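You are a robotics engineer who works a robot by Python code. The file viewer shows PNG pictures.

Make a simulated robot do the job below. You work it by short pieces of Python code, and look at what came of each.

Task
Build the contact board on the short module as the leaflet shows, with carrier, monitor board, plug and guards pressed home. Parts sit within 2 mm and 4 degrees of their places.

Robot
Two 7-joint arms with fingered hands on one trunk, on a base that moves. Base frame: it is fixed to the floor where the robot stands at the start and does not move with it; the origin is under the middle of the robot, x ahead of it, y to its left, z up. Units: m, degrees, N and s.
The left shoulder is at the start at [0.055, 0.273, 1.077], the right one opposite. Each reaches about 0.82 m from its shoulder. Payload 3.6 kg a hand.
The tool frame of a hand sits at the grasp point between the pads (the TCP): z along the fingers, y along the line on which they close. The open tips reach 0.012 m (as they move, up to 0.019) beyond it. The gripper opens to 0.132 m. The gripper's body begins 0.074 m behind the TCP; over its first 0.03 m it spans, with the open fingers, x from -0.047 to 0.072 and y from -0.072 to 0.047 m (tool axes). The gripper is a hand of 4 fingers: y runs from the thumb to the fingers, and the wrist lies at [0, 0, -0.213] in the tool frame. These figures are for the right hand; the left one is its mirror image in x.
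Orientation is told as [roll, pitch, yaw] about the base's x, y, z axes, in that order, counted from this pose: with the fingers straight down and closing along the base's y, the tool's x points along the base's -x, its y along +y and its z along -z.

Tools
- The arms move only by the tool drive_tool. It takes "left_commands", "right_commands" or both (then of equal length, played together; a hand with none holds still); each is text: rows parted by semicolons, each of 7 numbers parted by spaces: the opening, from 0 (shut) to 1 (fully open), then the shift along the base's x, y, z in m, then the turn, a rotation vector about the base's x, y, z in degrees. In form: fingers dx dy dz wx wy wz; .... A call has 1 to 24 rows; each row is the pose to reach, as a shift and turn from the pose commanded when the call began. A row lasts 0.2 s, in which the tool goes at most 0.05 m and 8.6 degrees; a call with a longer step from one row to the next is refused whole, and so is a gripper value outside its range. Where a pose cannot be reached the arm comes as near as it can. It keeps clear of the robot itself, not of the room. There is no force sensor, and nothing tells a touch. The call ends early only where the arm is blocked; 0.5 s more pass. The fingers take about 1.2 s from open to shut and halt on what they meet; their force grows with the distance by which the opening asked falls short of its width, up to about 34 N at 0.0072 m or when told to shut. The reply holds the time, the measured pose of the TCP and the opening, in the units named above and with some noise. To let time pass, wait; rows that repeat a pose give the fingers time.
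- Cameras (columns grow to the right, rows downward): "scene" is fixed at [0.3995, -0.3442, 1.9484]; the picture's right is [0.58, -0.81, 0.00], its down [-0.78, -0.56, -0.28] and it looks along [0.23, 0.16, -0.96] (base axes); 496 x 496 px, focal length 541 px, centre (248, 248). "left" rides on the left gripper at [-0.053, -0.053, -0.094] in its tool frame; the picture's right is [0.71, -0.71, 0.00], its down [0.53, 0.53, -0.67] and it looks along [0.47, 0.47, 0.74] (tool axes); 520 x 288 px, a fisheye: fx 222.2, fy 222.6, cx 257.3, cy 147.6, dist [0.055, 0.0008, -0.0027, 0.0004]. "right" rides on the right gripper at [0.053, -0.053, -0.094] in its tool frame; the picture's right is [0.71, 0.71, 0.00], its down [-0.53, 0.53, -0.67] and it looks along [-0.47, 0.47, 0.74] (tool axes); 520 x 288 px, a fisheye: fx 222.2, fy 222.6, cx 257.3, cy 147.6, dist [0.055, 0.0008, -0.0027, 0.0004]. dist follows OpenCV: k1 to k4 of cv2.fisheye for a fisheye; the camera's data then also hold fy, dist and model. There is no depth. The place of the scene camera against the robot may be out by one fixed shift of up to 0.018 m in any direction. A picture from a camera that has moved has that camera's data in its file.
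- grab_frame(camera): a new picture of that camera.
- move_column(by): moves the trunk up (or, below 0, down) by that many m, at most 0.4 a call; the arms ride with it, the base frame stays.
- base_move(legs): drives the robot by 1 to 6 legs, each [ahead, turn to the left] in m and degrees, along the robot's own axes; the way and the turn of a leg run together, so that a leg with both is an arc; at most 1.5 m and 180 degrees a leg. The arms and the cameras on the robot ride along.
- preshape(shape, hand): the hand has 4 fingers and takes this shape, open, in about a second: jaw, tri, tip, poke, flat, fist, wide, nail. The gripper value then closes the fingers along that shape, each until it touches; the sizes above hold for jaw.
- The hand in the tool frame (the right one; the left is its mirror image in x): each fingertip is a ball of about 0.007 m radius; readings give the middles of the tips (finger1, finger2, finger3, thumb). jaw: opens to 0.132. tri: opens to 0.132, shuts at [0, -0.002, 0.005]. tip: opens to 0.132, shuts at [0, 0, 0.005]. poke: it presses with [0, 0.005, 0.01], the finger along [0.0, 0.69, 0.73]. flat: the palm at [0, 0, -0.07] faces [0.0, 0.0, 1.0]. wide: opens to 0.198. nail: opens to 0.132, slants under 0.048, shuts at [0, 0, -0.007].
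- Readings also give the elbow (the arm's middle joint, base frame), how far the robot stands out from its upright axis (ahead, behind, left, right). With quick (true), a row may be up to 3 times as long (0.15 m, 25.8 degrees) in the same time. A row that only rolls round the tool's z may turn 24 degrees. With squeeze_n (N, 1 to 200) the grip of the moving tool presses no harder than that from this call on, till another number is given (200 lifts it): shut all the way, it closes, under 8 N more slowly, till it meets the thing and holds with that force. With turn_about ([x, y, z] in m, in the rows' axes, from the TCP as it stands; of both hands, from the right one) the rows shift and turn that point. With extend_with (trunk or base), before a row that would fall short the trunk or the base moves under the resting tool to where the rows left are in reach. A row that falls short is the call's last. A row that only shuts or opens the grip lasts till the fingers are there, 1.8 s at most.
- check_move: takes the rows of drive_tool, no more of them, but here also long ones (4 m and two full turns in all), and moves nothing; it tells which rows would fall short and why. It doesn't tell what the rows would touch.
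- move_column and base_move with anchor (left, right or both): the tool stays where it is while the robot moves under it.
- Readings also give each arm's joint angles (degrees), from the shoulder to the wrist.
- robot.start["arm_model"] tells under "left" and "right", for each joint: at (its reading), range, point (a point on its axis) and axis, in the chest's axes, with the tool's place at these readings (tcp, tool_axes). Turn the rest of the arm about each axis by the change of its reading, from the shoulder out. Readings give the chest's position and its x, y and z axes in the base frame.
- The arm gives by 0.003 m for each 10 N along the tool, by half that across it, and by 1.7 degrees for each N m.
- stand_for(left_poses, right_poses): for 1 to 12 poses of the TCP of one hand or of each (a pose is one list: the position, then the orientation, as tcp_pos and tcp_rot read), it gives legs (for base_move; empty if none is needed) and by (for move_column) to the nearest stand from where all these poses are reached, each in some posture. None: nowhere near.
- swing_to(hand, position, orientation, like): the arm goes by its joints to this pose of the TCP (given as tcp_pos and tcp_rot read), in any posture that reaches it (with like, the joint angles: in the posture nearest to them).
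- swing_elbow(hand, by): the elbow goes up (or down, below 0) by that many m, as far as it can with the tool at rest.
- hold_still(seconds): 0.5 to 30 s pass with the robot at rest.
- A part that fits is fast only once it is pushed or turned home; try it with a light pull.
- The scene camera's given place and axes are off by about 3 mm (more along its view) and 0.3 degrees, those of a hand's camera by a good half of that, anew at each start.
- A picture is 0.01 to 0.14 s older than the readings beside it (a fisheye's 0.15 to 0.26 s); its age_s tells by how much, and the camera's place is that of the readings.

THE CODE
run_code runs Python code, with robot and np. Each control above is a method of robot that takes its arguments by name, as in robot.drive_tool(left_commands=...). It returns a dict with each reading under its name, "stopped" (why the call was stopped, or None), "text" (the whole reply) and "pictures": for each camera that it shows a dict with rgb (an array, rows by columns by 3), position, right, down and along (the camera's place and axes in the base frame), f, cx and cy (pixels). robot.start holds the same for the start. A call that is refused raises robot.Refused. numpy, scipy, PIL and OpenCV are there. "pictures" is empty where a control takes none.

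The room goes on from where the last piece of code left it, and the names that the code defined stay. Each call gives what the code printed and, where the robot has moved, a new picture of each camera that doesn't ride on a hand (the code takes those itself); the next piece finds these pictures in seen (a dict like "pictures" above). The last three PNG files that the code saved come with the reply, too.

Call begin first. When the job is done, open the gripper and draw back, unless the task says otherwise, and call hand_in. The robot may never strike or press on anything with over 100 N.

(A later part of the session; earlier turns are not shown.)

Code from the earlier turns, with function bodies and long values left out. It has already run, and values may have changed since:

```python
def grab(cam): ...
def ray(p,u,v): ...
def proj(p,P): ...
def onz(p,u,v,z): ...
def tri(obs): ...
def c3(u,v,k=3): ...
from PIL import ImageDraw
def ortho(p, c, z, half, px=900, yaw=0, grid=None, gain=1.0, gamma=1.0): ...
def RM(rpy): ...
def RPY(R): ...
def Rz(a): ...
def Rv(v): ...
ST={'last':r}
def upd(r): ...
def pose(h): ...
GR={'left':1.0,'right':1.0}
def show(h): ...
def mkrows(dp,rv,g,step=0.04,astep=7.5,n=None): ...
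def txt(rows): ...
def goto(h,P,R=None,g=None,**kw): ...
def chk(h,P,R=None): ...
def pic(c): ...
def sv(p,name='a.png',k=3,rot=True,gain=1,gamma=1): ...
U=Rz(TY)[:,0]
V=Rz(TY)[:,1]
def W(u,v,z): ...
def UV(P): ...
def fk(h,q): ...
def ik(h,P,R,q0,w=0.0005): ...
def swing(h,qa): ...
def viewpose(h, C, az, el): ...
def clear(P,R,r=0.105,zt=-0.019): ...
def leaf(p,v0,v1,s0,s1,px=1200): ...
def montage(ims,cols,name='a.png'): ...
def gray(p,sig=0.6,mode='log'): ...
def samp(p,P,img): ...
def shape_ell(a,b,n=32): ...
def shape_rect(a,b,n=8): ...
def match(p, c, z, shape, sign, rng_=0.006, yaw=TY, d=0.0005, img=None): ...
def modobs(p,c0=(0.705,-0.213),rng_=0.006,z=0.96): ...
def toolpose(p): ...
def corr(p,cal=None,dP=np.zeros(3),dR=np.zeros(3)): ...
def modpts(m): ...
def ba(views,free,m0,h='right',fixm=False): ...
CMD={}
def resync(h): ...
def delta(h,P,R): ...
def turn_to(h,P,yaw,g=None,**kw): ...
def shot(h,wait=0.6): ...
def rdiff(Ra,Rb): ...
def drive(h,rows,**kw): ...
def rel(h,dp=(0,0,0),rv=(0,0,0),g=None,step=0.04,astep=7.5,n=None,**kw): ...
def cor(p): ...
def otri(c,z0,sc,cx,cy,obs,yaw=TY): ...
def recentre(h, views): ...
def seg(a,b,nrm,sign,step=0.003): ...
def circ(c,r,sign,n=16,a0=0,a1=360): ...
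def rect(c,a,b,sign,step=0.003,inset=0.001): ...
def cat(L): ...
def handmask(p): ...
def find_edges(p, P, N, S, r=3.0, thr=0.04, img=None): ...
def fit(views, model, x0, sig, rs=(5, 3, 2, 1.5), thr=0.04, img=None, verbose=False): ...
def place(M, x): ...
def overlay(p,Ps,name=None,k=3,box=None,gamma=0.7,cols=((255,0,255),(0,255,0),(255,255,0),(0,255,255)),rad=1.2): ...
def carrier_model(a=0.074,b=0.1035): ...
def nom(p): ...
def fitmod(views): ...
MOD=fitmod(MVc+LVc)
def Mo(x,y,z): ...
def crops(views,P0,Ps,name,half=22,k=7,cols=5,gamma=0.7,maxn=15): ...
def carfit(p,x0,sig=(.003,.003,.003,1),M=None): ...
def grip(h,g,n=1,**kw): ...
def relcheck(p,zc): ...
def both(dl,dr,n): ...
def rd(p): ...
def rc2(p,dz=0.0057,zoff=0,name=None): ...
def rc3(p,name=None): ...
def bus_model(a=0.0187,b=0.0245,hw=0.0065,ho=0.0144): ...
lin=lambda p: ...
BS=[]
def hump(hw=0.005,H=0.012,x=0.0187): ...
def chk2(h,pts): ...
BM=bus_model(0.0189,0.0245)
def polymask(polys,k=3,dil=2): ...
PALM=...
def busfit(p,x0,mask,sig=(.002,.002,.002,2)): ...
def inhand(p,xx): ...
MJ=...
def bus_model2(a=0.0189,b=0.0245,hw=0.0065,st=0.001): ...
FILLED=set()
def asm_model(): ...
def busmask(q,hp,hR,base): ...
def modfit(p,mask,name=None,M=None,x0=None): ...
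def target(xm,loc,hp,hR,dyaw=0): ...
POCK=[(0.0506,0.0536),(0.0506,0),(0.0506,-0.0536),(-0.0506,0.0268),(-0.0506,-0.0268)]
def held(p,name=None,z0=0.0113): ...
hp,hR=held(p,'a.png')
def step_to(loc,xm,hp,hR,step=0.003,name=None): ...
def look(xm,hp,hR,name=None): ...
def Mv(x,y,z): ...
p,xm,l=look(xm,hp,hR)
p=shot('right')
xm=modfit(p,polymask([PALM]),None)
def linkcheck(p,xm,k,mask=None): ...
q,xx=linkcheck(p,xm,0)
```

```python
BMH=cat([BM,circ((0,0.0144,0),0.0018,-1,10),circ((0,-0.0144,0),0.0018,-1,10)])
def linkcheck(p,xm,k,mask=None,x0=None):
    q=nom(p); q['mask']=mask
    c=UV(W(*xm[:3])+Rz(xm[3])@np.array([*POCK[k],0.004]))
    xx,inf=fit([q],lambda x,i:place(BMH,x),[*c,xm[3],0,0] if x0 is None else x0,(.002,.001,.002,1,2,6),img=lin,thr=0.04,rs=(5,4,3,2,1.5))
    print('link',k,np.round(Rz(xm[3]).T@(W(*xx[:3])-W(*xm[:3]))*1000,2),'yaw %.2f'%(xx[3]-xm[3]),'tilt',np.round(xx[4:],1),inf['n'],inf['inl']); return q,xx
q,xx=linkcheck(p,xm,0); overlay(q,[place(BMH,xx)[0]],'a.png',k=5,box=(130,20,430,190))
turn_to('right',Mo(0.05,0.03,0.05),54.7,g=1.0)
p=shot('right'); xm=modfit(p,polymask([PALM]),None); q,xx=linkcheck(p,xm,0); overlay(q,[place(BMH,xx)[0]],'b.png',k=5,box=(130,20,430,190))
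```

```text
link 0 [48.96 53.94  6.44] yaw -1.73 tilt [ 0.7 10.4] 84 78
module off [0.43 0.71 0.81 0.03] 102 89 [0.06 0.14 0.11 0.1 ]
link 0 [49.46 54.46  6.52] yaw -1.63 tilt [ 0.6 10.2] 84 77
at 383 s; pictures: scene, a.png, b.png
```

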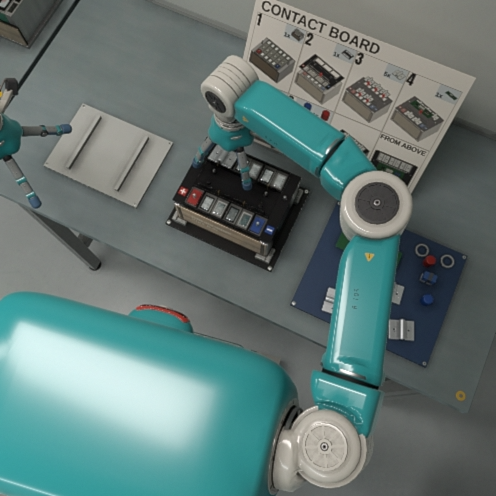

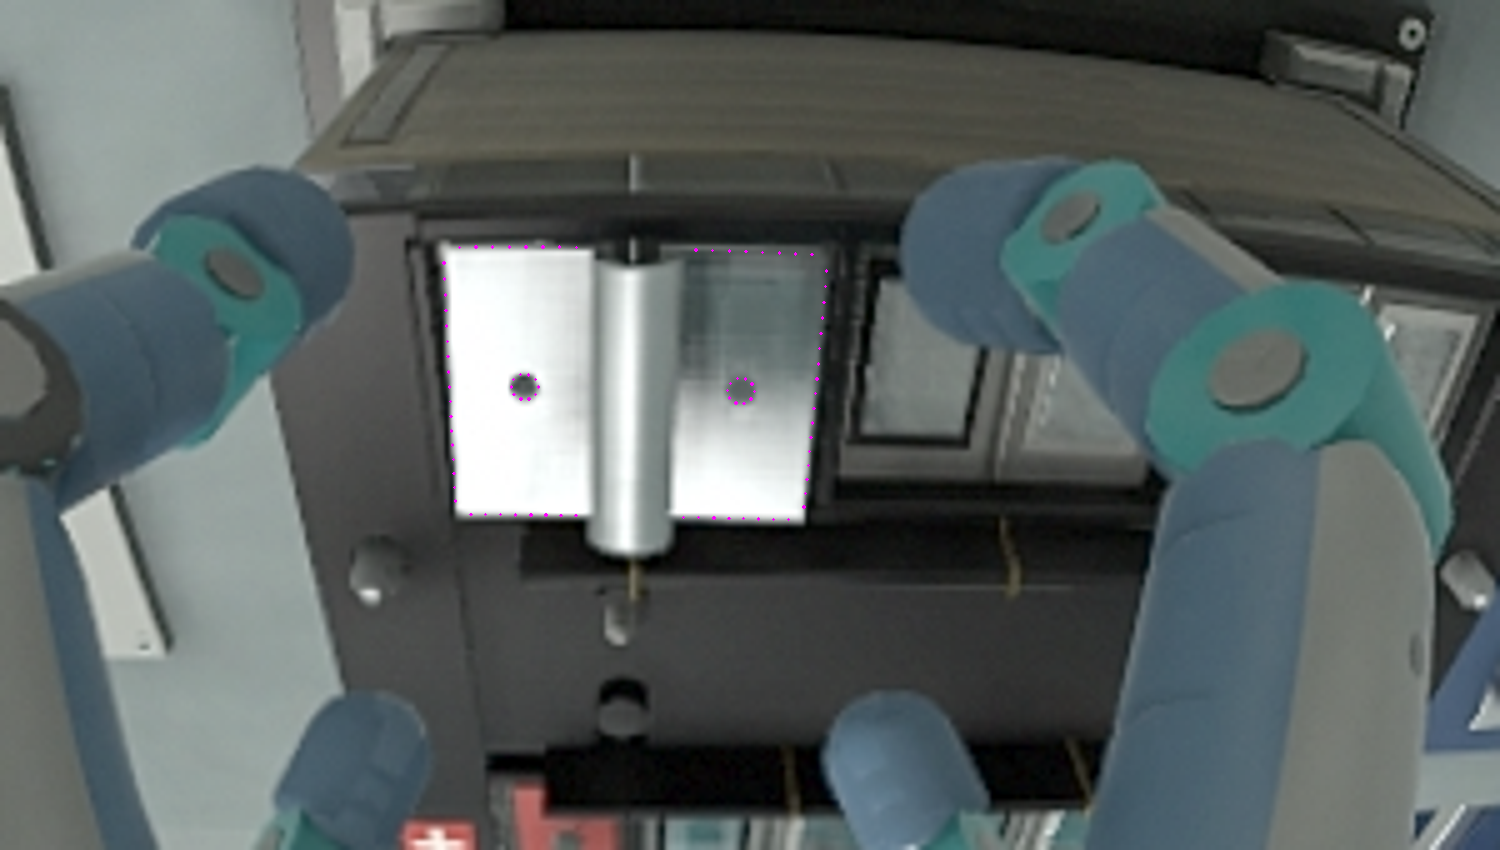

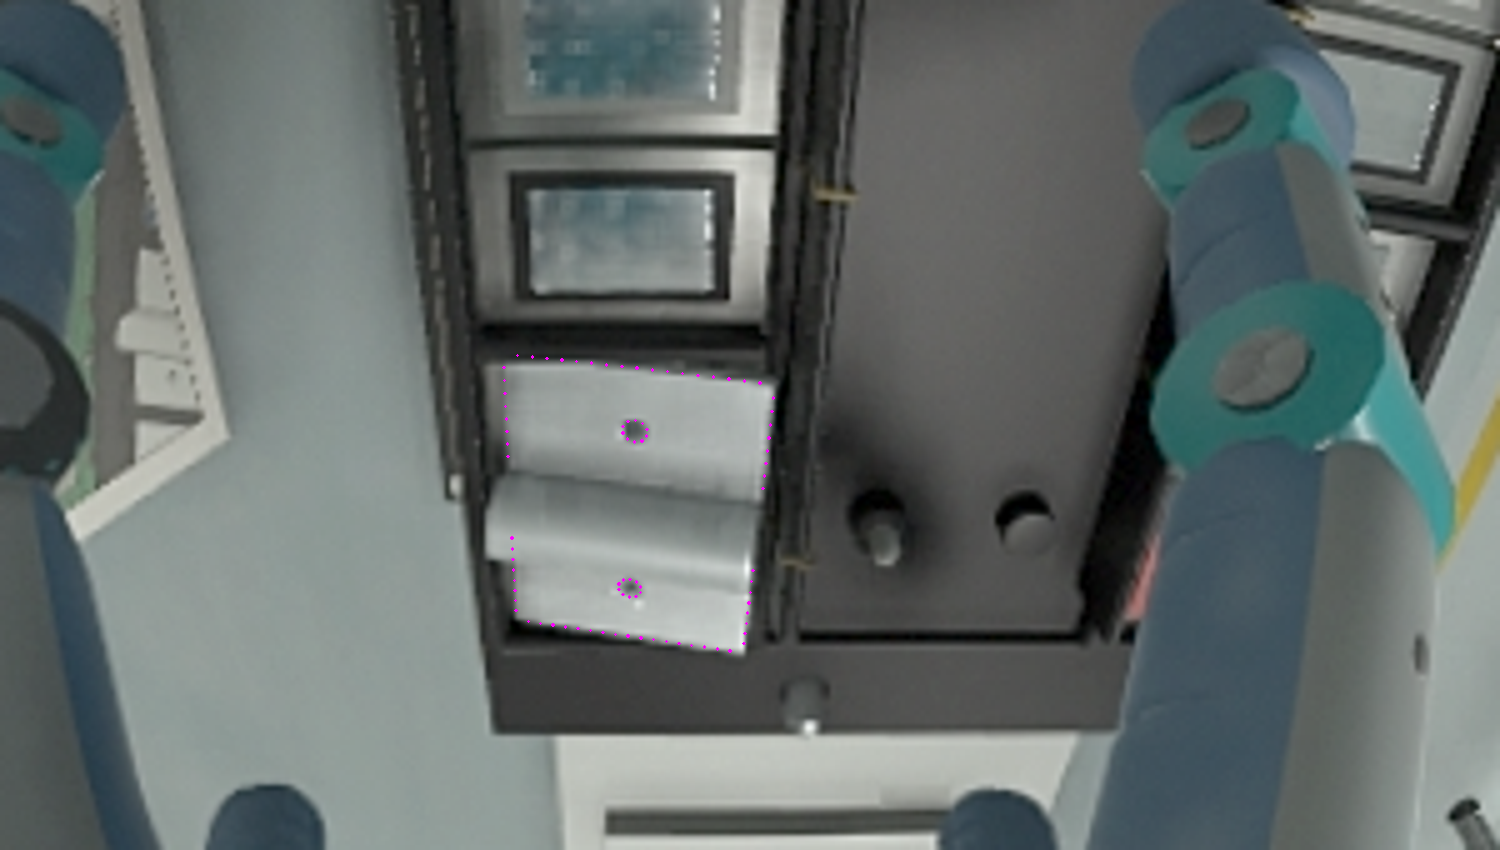

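```python
turn_to('right',Mo(0.052,0.054,0.05),144.7,g=0.0); grip('right',0.0,2)
goto('right',Mo(0.0525,0.054,0.036),step=0.005)
def where(mask=MJ):
    p=shot('right',0.5); q=nom(p); xm=modfit(p,mask)
    l=Rz(xm[3]).T@(q['P']-W(*xm[:3])); print('   TCP at',np.round(l*1000,2),'cmd',np.round(Rz(MOD[3]).T@(CMD['right'][0]-Mo(0,0,0))*1000,2)); return p,xm,l
p,xm,l=where()
rel('right',Mv(0.0515-l[0],0.054-l[1],0.0285-l[2]),step=0.002); p1,xm,l=where()
rel('right',Mv(0.0022,0,-0.0004),step=0.0007); p2,xm,l=where()
montage([overlay(a,[],None,5,(170,50,350,190)) for a in (p1,p2)],2,'a.png')
```

```text
module off [ 1.22  0.51  1.48 -0.11] 149 126 [0.08 0.09 0.08 0.07]
   TCP at [51.18 53.57 34.52] cmd [52.5 54.  36. ]
module off [ 1.15  0.33 -0.72 -0.11] 147 125 [0.08 0.1  0.08 0.07]
   TCP at [51.57 54.18 30.7 ] cmd [52.82 54.43 29.98]
module off [ 0.44 -0.16  1.37 -0.14] 133 106 [0.09 0.12 0.08 0.08]
   TCP at [54.44 54.72 28.2 ] cmd [55.02 54.43 29.58]
at 391 s; pictures: scene, a.png
```

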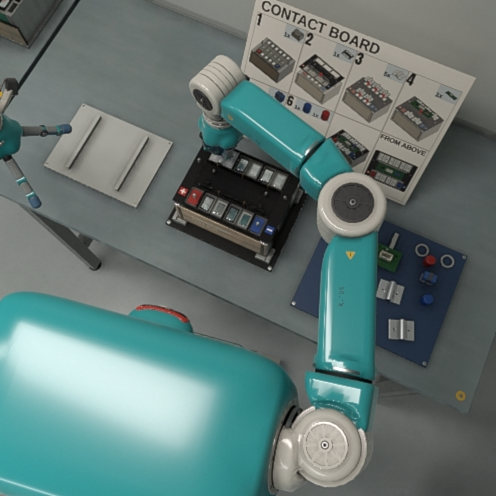

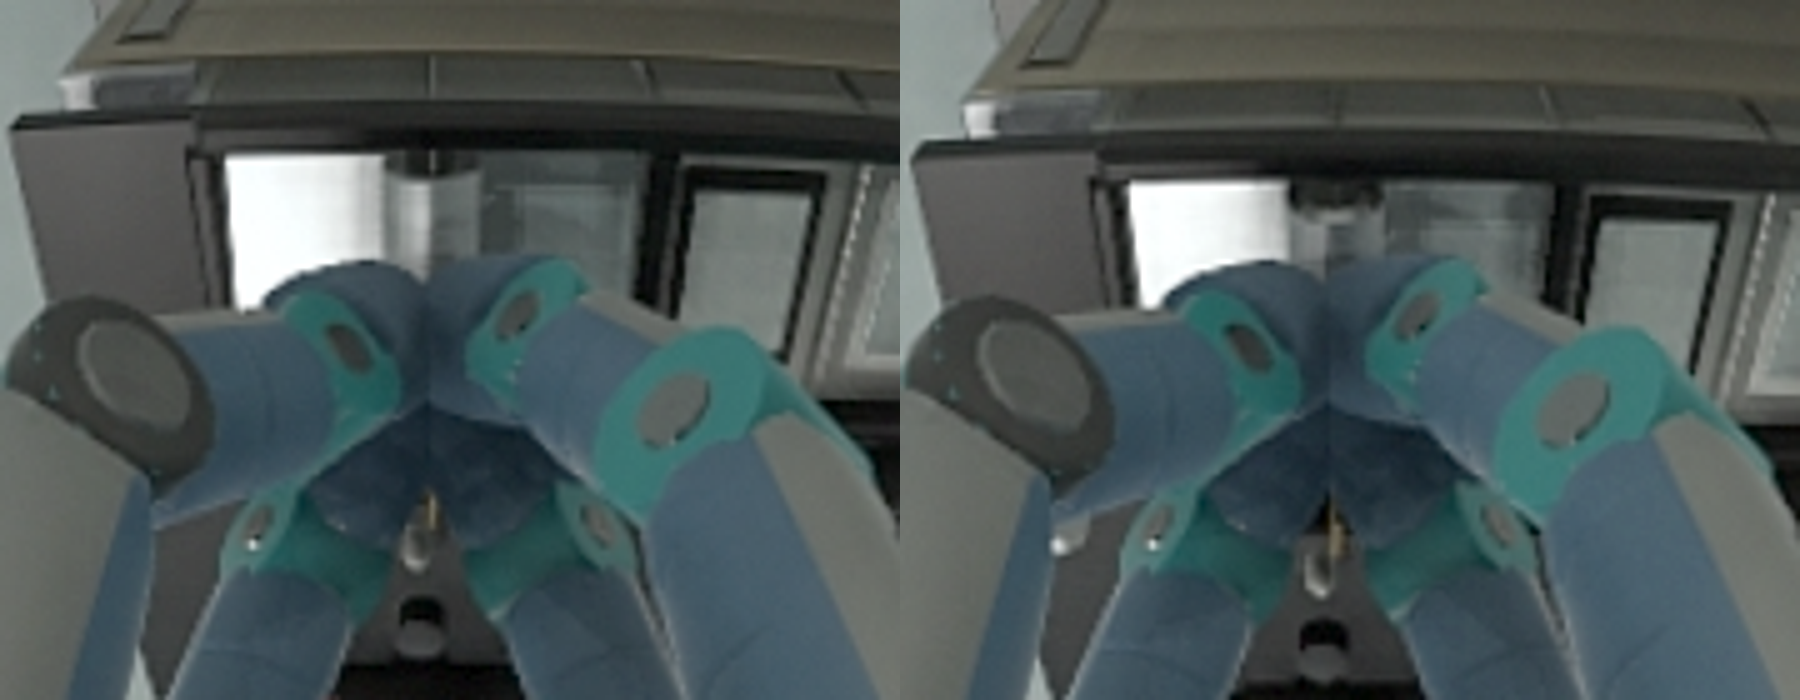

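```python
rel('right',Mv(0,0,0.02),step=0.005); grip('right',1.0,2)
MO=polymask([PALM,[(270,340),(290,250),(330,100),(370,60),(450,55),(470,110),(440,340),(520,690),(330,720)],[(1070,90),(1120,50),(1190,90),(1270,350),(1250,560),(1200,740),(1020,690),(1090,330)],[(510,560),(545,528),(585,550),(600,780),(520,780)],[(950,560),(985,528),(1025,550),(1030,740),(935,740)]])
p=shot('right'); xm=modfit(p,MO); q,xx=linkcheck(p,xm,0); a=overlay(q,[place(BMH,xx)[0]],None,k=5,box=(130,0,430,150))
turn_to('right',Mo(0.05,0.03,0.05),54.7,g=1.0)
p=shot('right'); xm=modfit(p,MO); q,xx=linkcheck(p,xm,0); b_=overlay(q,[place(BMH,xx)[0]],None,k=5,box=(130,20,430,170))
montage([a,b_],1,'a.png')
```

```text
module off [ 1.01 -0.16  1.74  0.11] 145 130 [0.09 0.04 0.08 0.05]
link 0 [49.78 53.92  2.66] yaw -0.04 tilt [ 0.1 -0.7] 84 82
module off [ 0.29  0.47  0.72 -0.41] 94 93 [0.06 0.13 0.12 0.09]
link 0 [50.4  54.53  3.64] yaw 0.66 tilt [-1.   0.1] 84 75
at 398 s; pictures: scene, a.png
```

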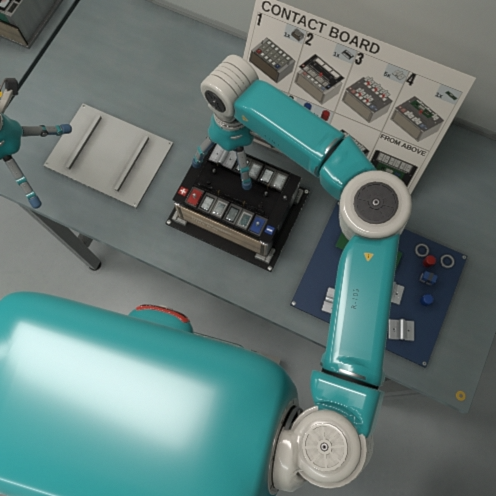

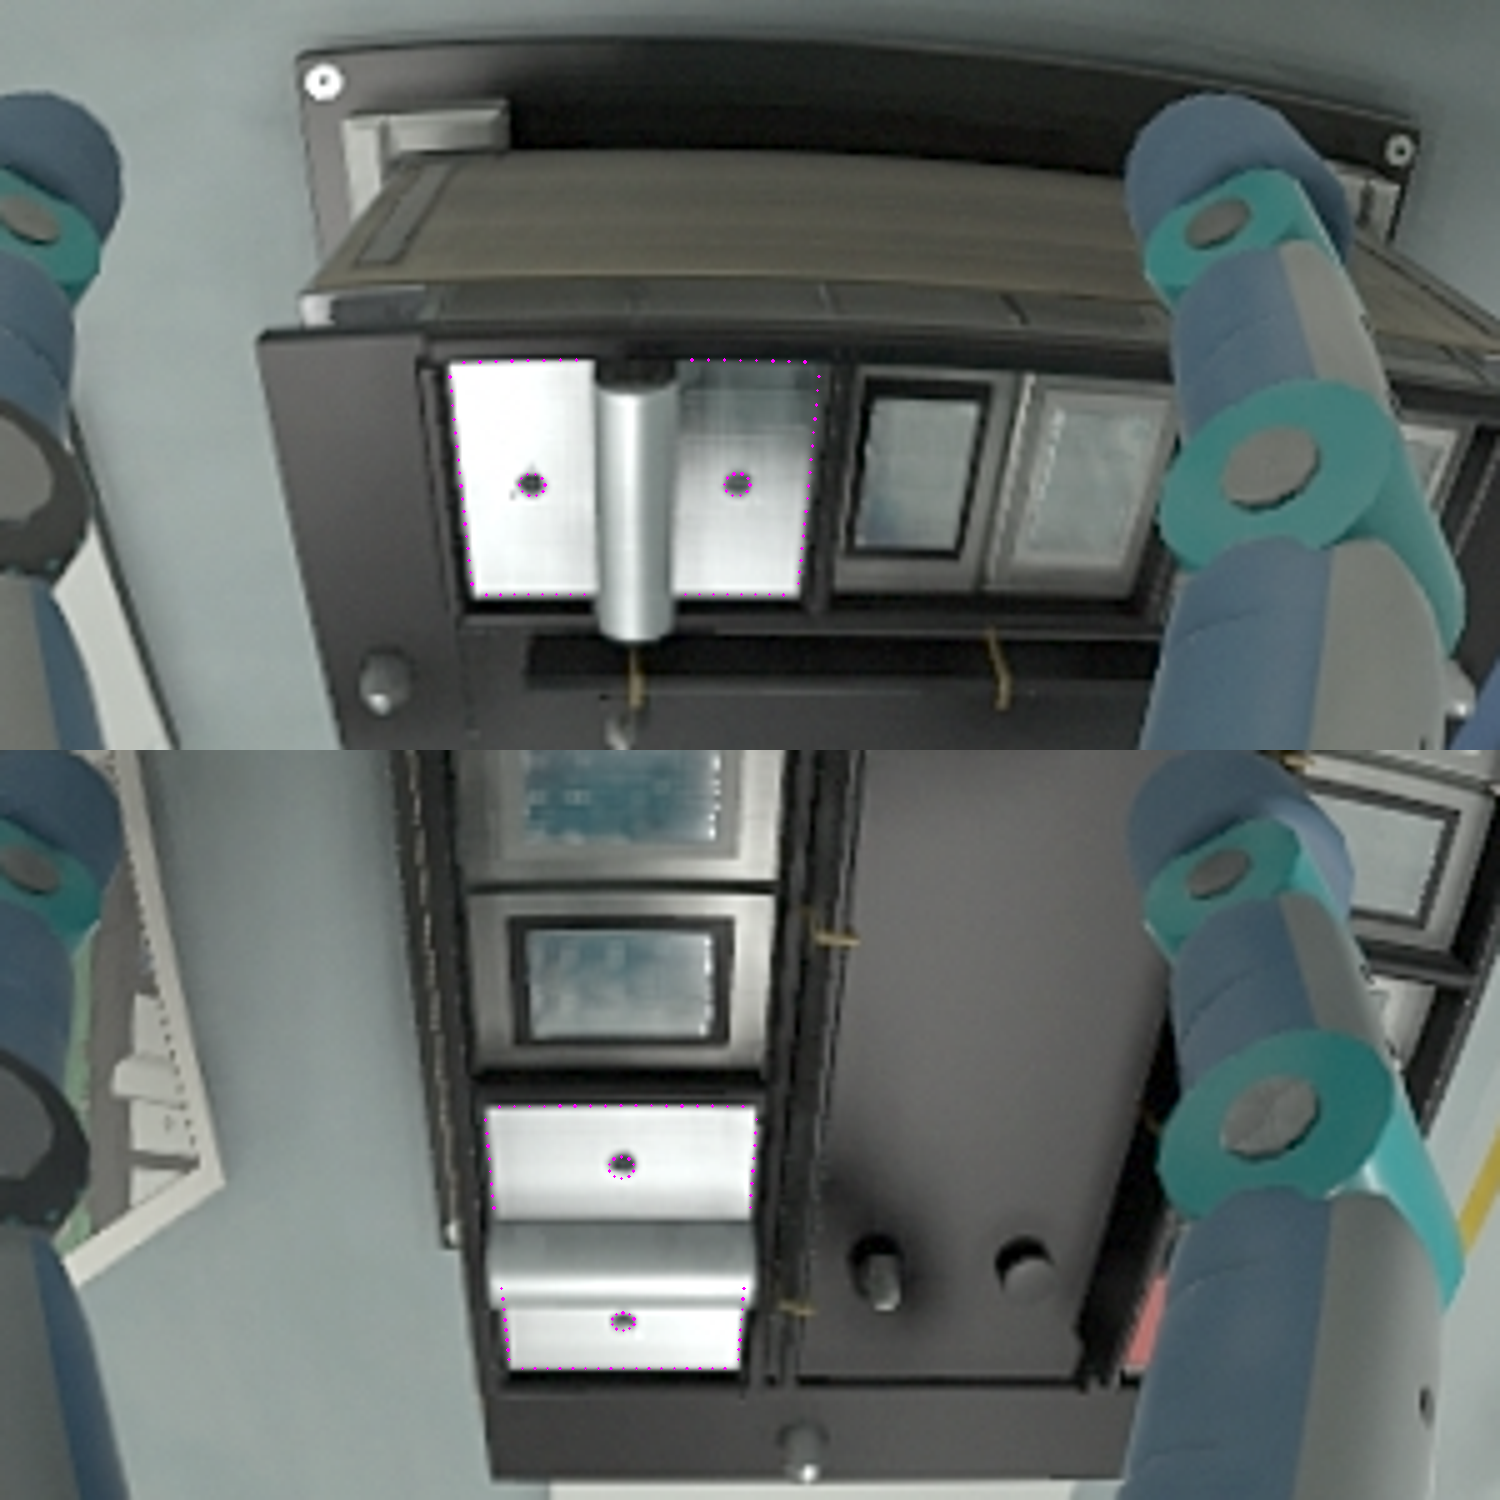

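```python
rel('right',(0,0,0.01)); upd(robot.preshape(shape='wide',hand='right')); GR['right']=1.0
MW=polymask([PALM,[(60,0),(215,0),(225,60),(262,90),(285,220),(335,280),(335,340),(490,660),(310,760),(150,390),(110,150),(75,80)],[(1320,0),(1455,0),(1450,110),(1420,160),(1380,400),(1220,760),(1040,670),(1100,500),(1200,320),(1200,260),(1245,220),(1275,80)],[(490,660),(560,730),(570,780),(490,780)]])
AV=[]
for (a,b,z,yaw) in ((0,0,0.03,55),(0,0,0.03,10),(0.01,0.0,0.03,100),(0.0,0,0.03,145),(0.04,0.02,0.03,145),(0.01,0,0.03,190),(0,0,0.03,235),(0,0,0.03,280),(0,0,0.03,325),(-0.04,0,0.03,325)):
    turn_to('right',Mo(a,b,z),yaw); AV.append(shot('right'))
recentre('right',AV)
def asm_par(t):
    tu,pit,fa,fb,zc,a,b,mu,mv,ms,cu,cv=t
    L=[]
    for i in (2,4): L.append(rect((tu,(2.5-i)*pit,0.0002),fa,fb,-1,0.002))
    for i in (1,3): L.append(rect((-tu,(2.5-i)*pit,0.0002),fa,fb,-1,0.002))
    return L
T0=np.array([0.0509,0.0268,0.0147,0.0095,0.0057,0.0738,0.1035,0.051,0.0925,0.0078,0,0])
def build(t,filled=(0,)):
    tu,pit,fa,fb,zc,a,b,mu,mv,ms,cu,cv=t; L=[]
    def rc(c,a_,b_,s,n1,n2):
        x_,y_,z_=c; t1=np.linspace(-.88,.88,n1); t2=np.linspace(-.85,.85,n2); o1=np.ones(n1); o2=np.ones(n2)
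        P=np.r_[np.c_[a_*o2,b_*t2],np.c_[-a_*o2,b_*t2],np.c_[a_*t1,b_*o1],np.c_[a_*t1,-b_*o1]]
        N=np.r_[np.c_[o2,0*o2],np.c_[-o2,0*o2],np.c_[0*o1,o1],np.c_[0*o1,-o1]]
        return np.c_[P+[x_,y_],np.full(len(P),z_)],np.c_[N,np.zeros(len(P))],np.full(len(P),float(s))
    for i,su,pk in ((0,1,0),(2,1,1),(4,1,2),(1,-1,3),(3,-1,4)):
        if pk not in filled: L.append(rc((su*tu,(2.5-i)*pit,0.0002),fa,fb,-1,12,8))
    for s in (1,-1):
        L.append(rc((-mu+cu,s*mv+cv,zc),ms,ms,1,7,7))
        x_=np.linspace(-0.071,0.071,40); L.append((np.c_[x_,0*x_+s*b+cv,0*x_+zc],np.tile([0,s,0.],(40,1)),-np.ones(40)))
        for t_ in (1,-1):
            y_=s*np.linspace(0.085,0.101,7); L.append((np.c_[0*y_+t_*a+cu,y_,0*y_+zc],np.tile([t_,0,0.],(7,1)),-np.ones(7)))
    return cat(L)
def visible(q,P,xm):
    # drop points hidden by the two tall walls or by the pocket rims
    R=Rz(xm[3]); c=R.T@(q['position']-W(*xm[:3])); L=P; ok=np.ones(len(L),bool)
    for xw,top,yl in ((0.027,0.0198,0.07),(0.0235,0.0198,0.07),(-0.027,0.0198,0.07),(-0.0235,0.0198,0.07),(0.0305,0.0085,0.083),(-0.0305,0.0085,0.083),(0.071,0.008,0.083),(-0.071,0.008,0.083)):
        f=(xw-L[:,0])/(c[0]-L[:,0]); z=L[:,2]+f*(c[2]-L[:,2]); y=L[:,1]+f*(c[1]-L[:,1])
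        ok&=~((f>0)&(f<1)&(z<top+0.0012)&(np.abs(y)<yl))
    for yw,side in [(s*0.0268,1) for s in (1,-1)]+[(s*0.0536,-1) for s in (1,0,-1)]+[(s*0.082,t) for s in (1,-1) for t in (1,-1)]:
        for d in (-0.0015,0.0015):
            f=(yw+d-L[:,1])/(c[1]-L[:,1]); z=L[:,2]+f*(c[2]-L[:,2]); x_=(L[:,0]+f*(c[0]-L[:,0]))*side
            ok&=~((f>0)&(f<1)&(z<0.009)&(x_>0.03)&(x_<0.072)&(L[:,2]<0.004))
    return ok
def edge_ok(q,M,xm):
    # outer edges count only where their top edge is the silhouette
    R=Rz(xm[3]); c=R.T@(q['position']-W(*xm[:3])); outer=(M[2]<0)&(M[0][:,2]>0.004)
    return visible(q,M[0],xm)&~(outer&(((c-M[0])*M[1]).sum(1)>-0.001))
AVc=[cor(p) for p in AV]
for q in AVc: q['mask']=MW
VIS=[edge_ok(q,build(T0),MOD) for q in AVc]
def mdl(x,i):
    M=build(x[:12]); k=VIS[i]; return place((M[0][k],M[1][k],M[2][k]),np.r_[x[12+6*i:16+6*i],x[16+6*i:18+6*i]])
x0=np.r_[T0,np.tile(np.r_[MOD[:4],0,0],len(AVc))]
xx,inf=fit(AVc,mdl,x0,np.r_[.001,0,.001,.001,.001,.001,.001,.001,.001,.001,.0005,.0005,np.tile([.001,.001,.001,.15,.15,.15],len(AVc))],rs=(3,2,1.5))
T1=xx[:12]; print(T1*1000,'\n',inf['sd'][:12]*1000,inf['n'],inf['inl'],inf['med']); AX=xx[12:].reshape(-1,6); print((AX-np.r_[MOD[:4],0,0])*[1e3,1e3,1e3,1,1,1])
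```

```text
recentre [ 0.0771 -0.1247  0.1193] [ 0.0219  0.0769 -0.0212]
[ 50.8495  26.8     14.8163   9.3726   5.7982  74.165  103.3656  50.8715  92.4683   7.082    0.0714   0.0463] 
 [0.0394 0.     0.0159 0.0116 0.091  0.098  0.0945 0.096  0.0967 0.0356 0.0813 0.0463] 1691 1648 0.10532763045732393
[[ 0.3886  0.595   0.8341 -0.0175  0.1532  0.0271]
 [ 0.9636  0.1631  0.3327 -0.0679 -0.0145  0.1417]
 [ 0.9156 -0.7312  1.8269 -0.0751 -0.1402  0.1057]
 [ 0.2596 -0.4601  0.914  -0.0363 -0.018   0.0668]
 [ 0.311  -0.1548  1.1213  0.0406 -0.1857  0.0377]
 [ 1.0498 -0.0882  1.5375 -0.1298 -0.1587 -0.0358]
 [ 0.6281 -0.691   0.585  -0.0844 -0.2054  0.1043]
 [ 0.4516  0.3267  1.3259 -0.1601  0.0901  0.0121]
 [ 0.7902  0.2379  0.6116  0.0386  0.0468 -0.0213]
 [-0.43   -0.0455  0.8699 -0.0446  0.0991 -0.1118]]
at 420 s; pictures: scene
```

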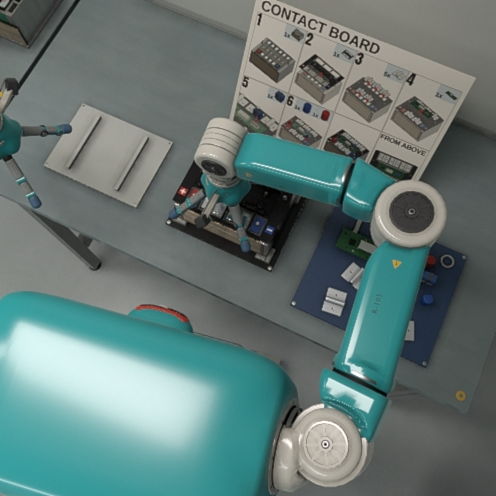

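```python
MOD[:3]+=AX[:,:3].mean(0)-MOD[:3]; MOD[3]=AX[:,3].mean(); print(MOD[:4])
def inmod(q,xm):
    # the same camera, told in the module's frame
    R=Rz(xm[3]) if len(xm)<6 else Rv(xm[4]*U+xm[5]*V)@Rz(xm[3]); o=dict(q)
    o['position']=R.T@(q['position']-W(*xm[:3]))
    for k in ('right','down','along'): o[k]=R.T@q[k]
    return o
AM_=[inmod(q,x_) for q,x_ in zip(AVc,AX)]
def placeL(M,x):
    R=Rz(x[3]) if len(x)<6 else Rv([x[4],x[5],0])@Rz(x[3]); return M[0]@R.T+x[:3],M[1]@R.T,M[2]
xx,inf=fit(AM_,lambda x,i:placeL(BMH,x),[0.0505,0.0538,0.003,0,0,0],(.001,.001,.001,1,1,1),img=lin,thr=0.05,rs=(2,1.5)); print('link0',xx*[1e3,1e3,1e3,1,1,1],inf['n'],inf['inl'])
def crops2(views,items,name,half=16,k=9,cols=5,gamma=0.6):
    ims=[]
    for P0,Ps in items:
      for i,p in enumerate(views):
        u,v=proj(p,P0)
        if 100<u<420 and 8<v<230 and not MW[int(v),int(u)]:
            im=overlay(p,Ps,None,k,(int(u)-half,int(v)-half,int(u)+half,int(v)+half),gamma,rad=1.5); ImageDraw.Draw(im).text((3,3),str(i),fill=(255,255,0)); ims.append(im)
    montage(ims[:20],cols,name)
def axis(x,y,zs): return np.array([[x,y,z] for z in zs])
crops2(AM_,[(np.array([0.012,s*0.0555,0.011]),[axis(0.012,s*0.0555,(0.0165,)),circ((0.012,s*0.0555,0.0075),0.004,0,8)[0]]) for s in (1,-1)],'a.png')
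crops2(AM_,[(np.array([-0.0509,s*0.067,0.011]),[axis(-0.0509,s*0.067,(0.019,)),circ((-0.0509,s*0.067,0.004),0.003,0,8)[0]]) for s in (1,-1)],'b.png',half=18,k=8)
```

```text
[ 0.7061 -0.2123  0.9636  9.6612]
link0 [50.7018 53.9459  3.642   0.1775 -0.2391 -0.3363] 606 516
at 420 s; pictures: a.png, b.png
```

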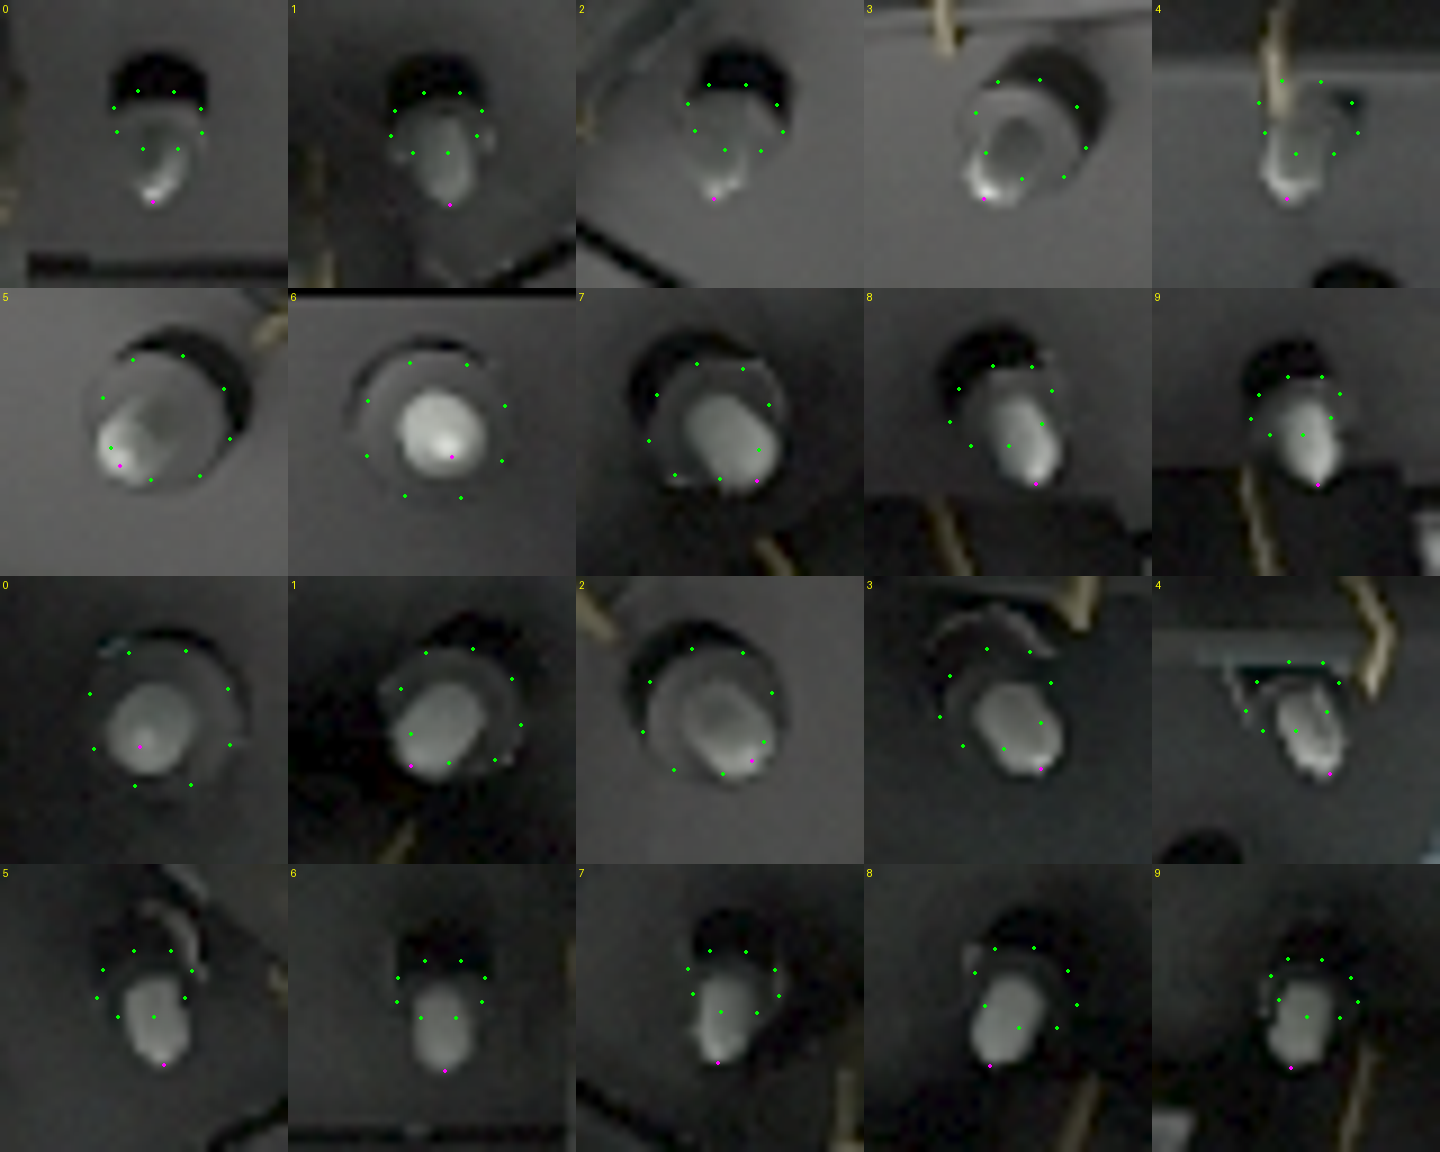

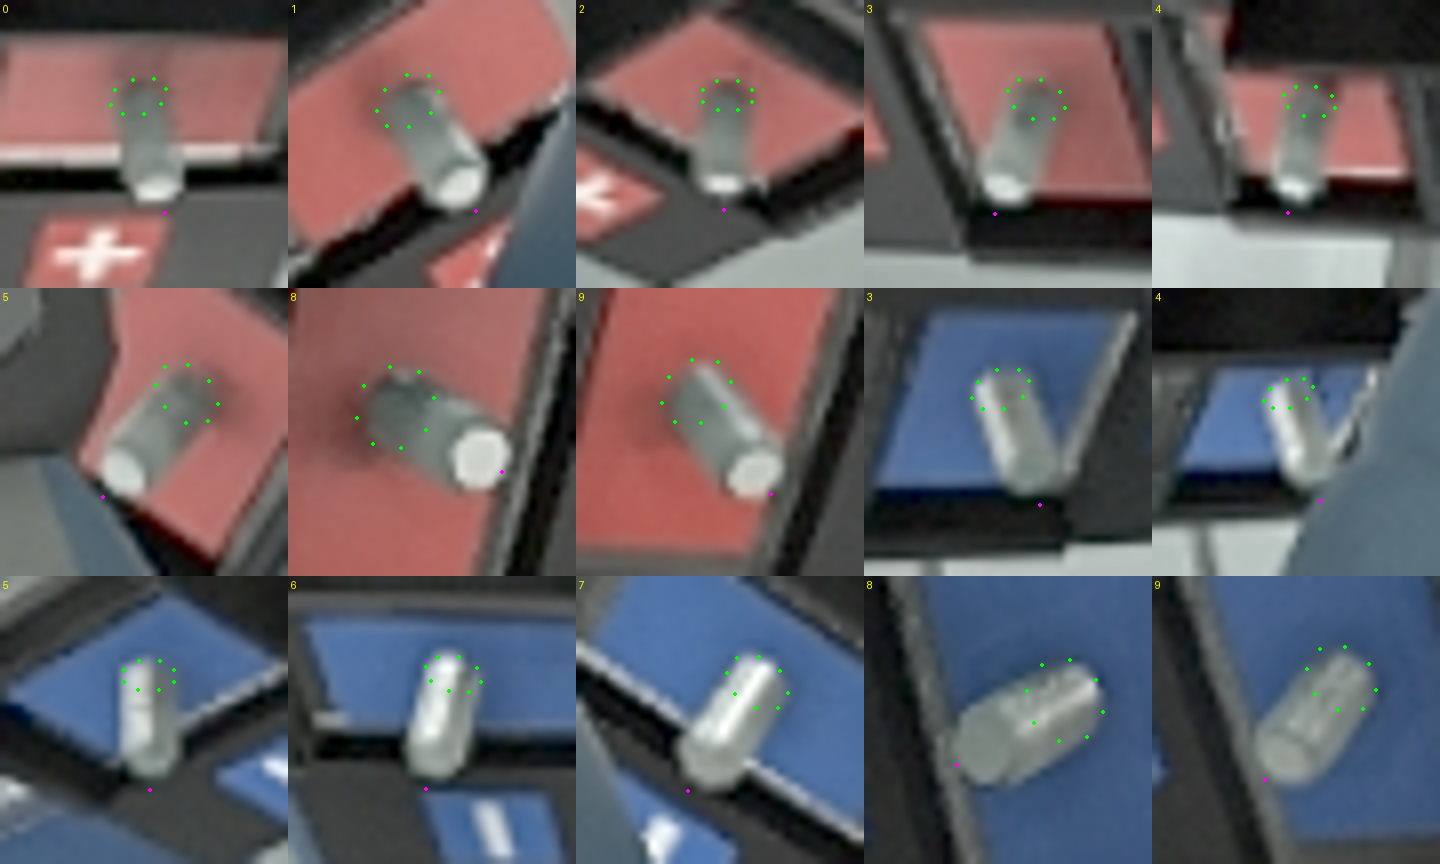

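```python
POCK=[(0.0508,0.0536),(0.0508,0),(0.0508,-0.0536),(-0.0508,0.0268),(-0.0508,-0.0268)]
def linkedges(k,x):
    M=cat([seg((-0.016,s*0.0245,0),(0.016,s*0.0245,0),(0,s,0),1,0.003) for s in (1,-1)]+[seg((t*0.0189,s*0.008,0),(t*0.0189,s*0.0235,0),(t,0,0),1,0.003) for s in (1,-1) for t in (1,-1)])
    return placeL(M,x)
def modfit(p,mask,name=None,M=None,x0=None,quiet=False):
    q=nom(p); q['mask']=mask; x0=MOD[:4] if x0 is None else x0[:4]
    M=build(T1,tuple(FILLED)); k=edge_ok(q,M,x0); M=tuple(m[k] for m in M)
    xm,inf=fit([q],lambda x,i:place(M,x),x0,(.002,.002,.002,.3),rs=(4,3,2,1.5))
    if not quiet or inf['inl']<50: print('module off',np.round((xm-MOD[:4])*[1e3,1e3,1e3,1],2),inf['n'],inf['inl'],np.round(inf['sd']*[1e3,1e3,1e3,1],2))
    if name:
        ok=inf['E'][0][2]; P=place(M,xm)[0]; overlay(q,[P[ok],P[~ok]],name,cols=((0,255,0),(255,0,0)))
    return xm
MJO=polymask([PALM,[(330,690),(345,580),(385,370),(420,310),(465,270),(530,283),(600,280),(620,260),(680,255),(718,285),(718,330),(685,358),(615,400),(530,415),(540,720)],
  [(815,300),(835,262),(885,245),(925,236),(950,248),(1005,280),(1060,275),(1100,310),(1145,385),(1190,690),(1190,750),(990,745),(985,395),(915,358),(850,355),(818,330)],
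  [(620,470),(650,418),(695,408),(728,440),(720,490),(688,520),(660,590),(640,660),(630,780),(535,780),(540,630),(595,505)],[(805,440),(825,412),(865,410),(900,445),(940,510),(990,630),(990,745),(900,745),(890,660),(850,530),(815,490)]],dil=1)
def pick_link(b,hyaw):
    turn_to('right',W(b[0],b[1],max(CMD['right'][0][2],1.02)),hyaw,g=0.22,squeeze_n=7)
    goto('right',W(b[0],b[1],0.902),step=0.03)
    p=shot('right'); q,xx,inf=busfit(p,b,MJO); print('link',xx,inf['n'],inf['inl'])
    assert inf['inl']>=25 and np.abs(xx[:3]-b[:3]).max()<0.003
    dy=(hyaw-b[3])
    goto('right',W(xx[0],xx[1],xx[2]+0.0137),[0,0,xx[3]+dy],step=0.005)
    upd(robot.hold_still(seconds=0.5))
    grip('right',0.0,1,squeeze_n=7); upd(robot.hold_still(seconds=0.5))
    rel('right',(0,0,0.012),step=0.004)
    p=shot('right'); print('width',ST['last']['right_grip_width'],p['tips'][:,2]); return p
upd(robot.preshape(shape='jaw',hand='right')); GR['right']=1.0
turn_to('right',Mo(-0.04,-0.02,0.07),165,g=0.22)
p=pick_link(BS[4],BS[4][3]+135)
hp,hR=held(p,'a.png',z0=0.0123)
```

```text
link [ 0.605  -0.6159  0.873  29.9972] 38 38
width 0.017 [0.005  0.0045 0.0036 0.0042]
held: rel TCP [ -0.45  -0.28 -12.67] yaw -0.00 33 33
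at 435 s; pictures: scene, a.png
```

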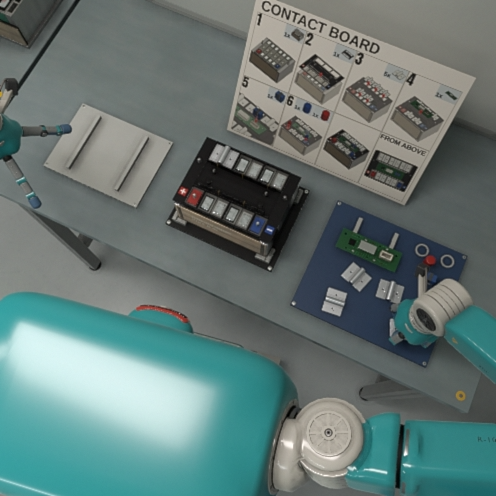

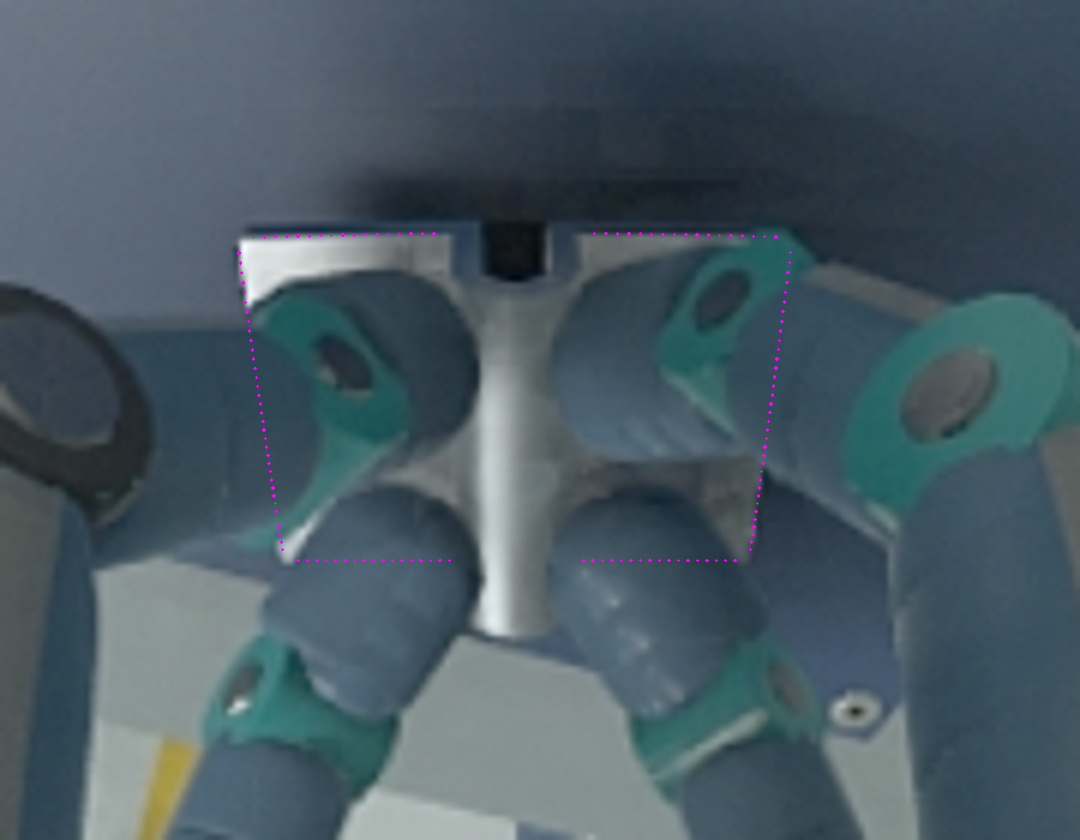

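```python
def look(xm,hp,hR,name=None):
    p=shot('right',0.5); q=nom(p)
    xm2=modfit(p,busmask(q,hp,hR,MJ),name,x0=xm,quiet=True)
    b=q['P']+q['Rt']@hp; l=Rz(xm2[3]).T@(b-W(*xm2[:3])); Ro=q['Rt']@hR; dy=np.degrees(np.arctan2(Ro[1,0],Ro[0,0]))-xm2[3]
    print('   part at',np.round(l*1000,2),'yaw %.2f'%((dy+90)%180-90),'cmd',np.round(Rz(MOD[3]).T@(CMD['right'][0]-Mo(0,0,0))*1000,2),'w',ST['last']['right_grip_width'])
    return p,xm2,l
def lower_link(k,hp,hR,du=-0.0003):
    tx,ty=POCK[k][0]+du,POCK[k][1]
    goto('right',[*CMD['right'][0][:2],1.02],step=0.025)
    P,R=target(MOD[:4],(tx,ty,0.045),hp,hR); goto('right',P,R,step=0.03)
    P,R=target(MOD[:4],(tx,ty,0.020),hp,hR); goto('right',P,R,step=0.008)
    p,xm,l=look(MOD[:4],hp,hR,'b.png')
    for z in (0.014,0.0115,0.0085,0.006,0.004,0.003):
        g_=0.8 if z>0.008 else 0.4
        rel('right',Mv(g_*(tx-l[0]),g_*(ty-l[1]),z-l[2]),step=0.002)
        p,xm,l=look(xm,hp,hR)
        if l[2]-z>0.001: break
    return p,xm,l
p,xm,l=lower_link(1,hp,hR); held(p,'a.png',z0=0.0123);
```

```text
part at [50.1  -0.53 18.29] yaw 0.27 cmd [50.98  0.14 32.67] w 0.0161
   part at [50.08  0.28 15.56] yaw 0.20 cmd [51.3   0.57 28.37] w 0.0168
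held: rel TCP [ -0.43  -0.46 -12.43] yaw -0.01 27 27
at 445 s; pictures: scene, b.png, a.png
```

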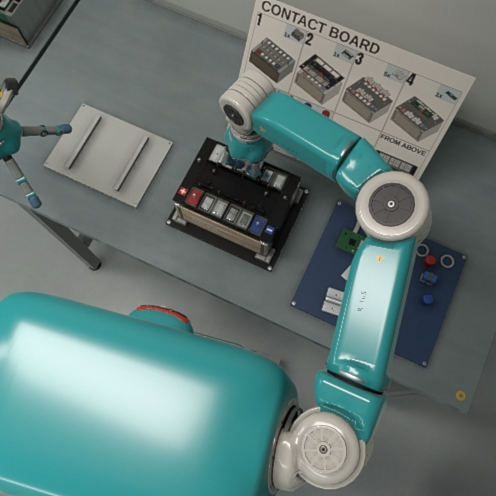

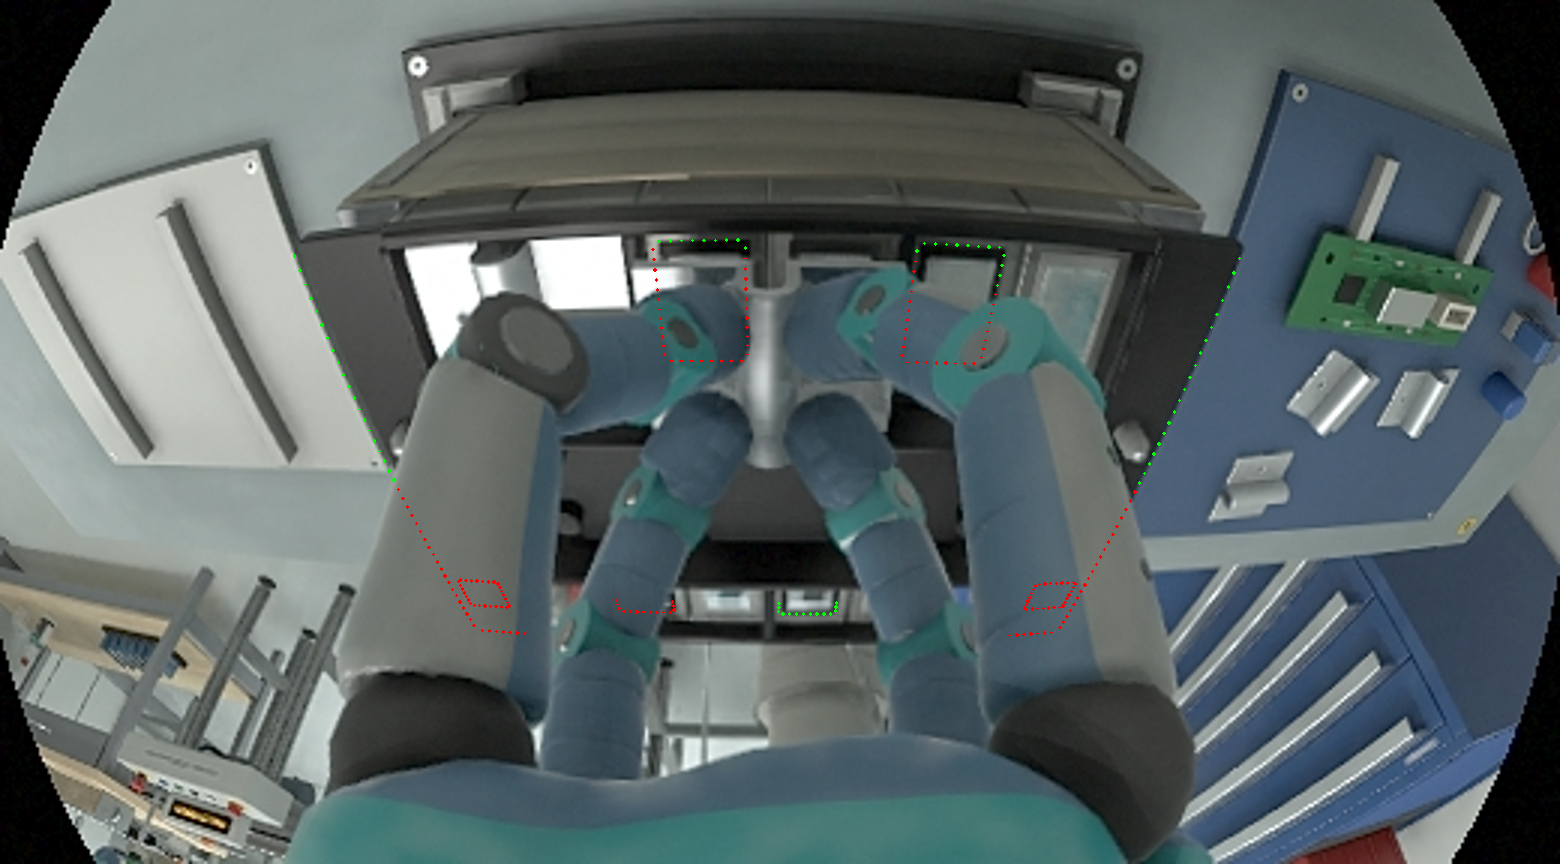

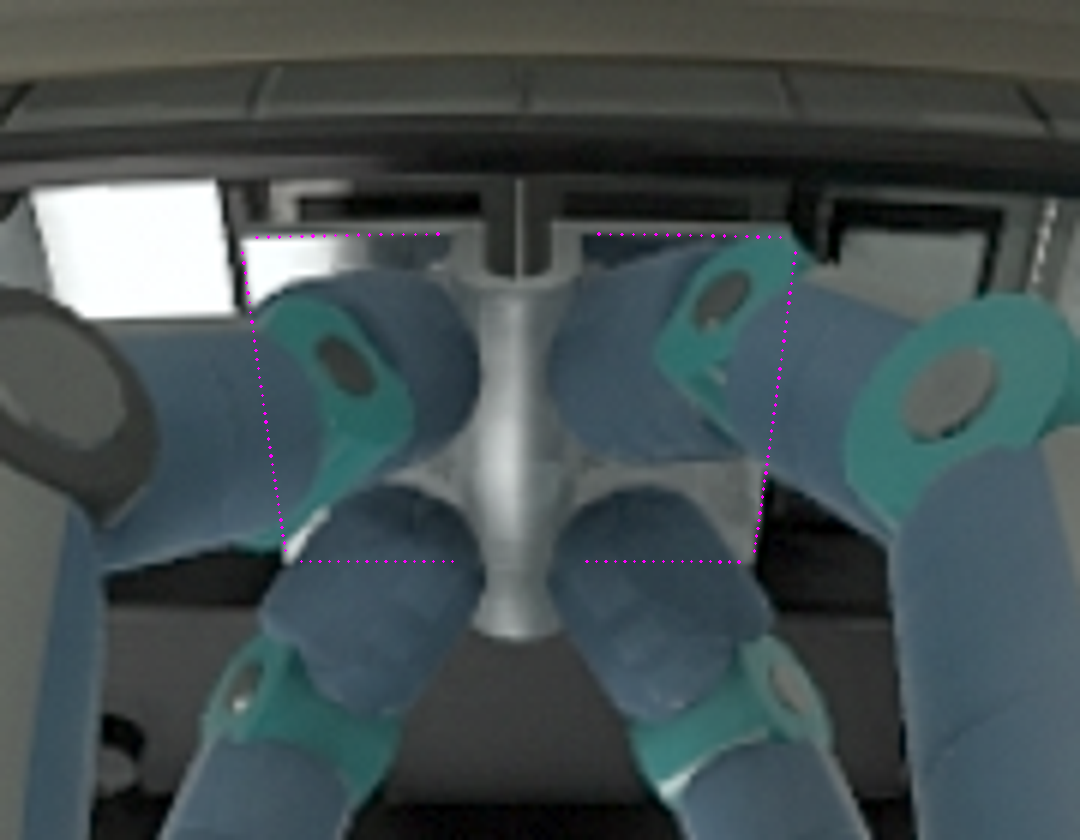

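```python
def cmdl(): return Rz(MOD[3]).T@(CMD['right'][0]-Mo(0,0,0))
def descend(tx,ty,zs,xm,l,hp,hR,tol=0.0016):
    for z in zs:
        g_=0.6 if z>0.008 else 0.3
        rel('right',Mv(g_*(tx-l[0]),g_*(ty-l[1]),z+hp[2]-cmdl()[2]),step=0.002)
        p,xm,l=look(xm,hp,hR)
        if l[2]-z>tol and z<0.009: break
    return p,xm,l
p,xm,l=descend(0.0504,0,(0.0115,0.0085,0.006,0.004,0.003),xm,l,hp,hR); held(p,'a.png',z0=0.0123);
```

```text
part at [50.76  0.55 10.95] yaw 0.41 cmd [51.49  0.4  24.17] w 0.0172
   part at [50.83  0.41  8.65] yaw 0.47 cmd [51.28  0.06 21.17] w 0.0169
   part at [50.48  0.43  5.53] yaw 0.45 cmd [51.15 -0.06 18.67] w 0.0164
   part at [50.49  0.    4.24] yaw 0.45 cmd [51.13 -0.19 16.67] w 0.0165
   part at [50.86  0.72  3.37] yaw 0.45 cmd [51.1  -0.19 15.67] w 0.0167
held: rel TCP [ -1.57  -0.45 -12.23] yaw 0.03 32 22
at 452 s; pictures: scene, a.png
```

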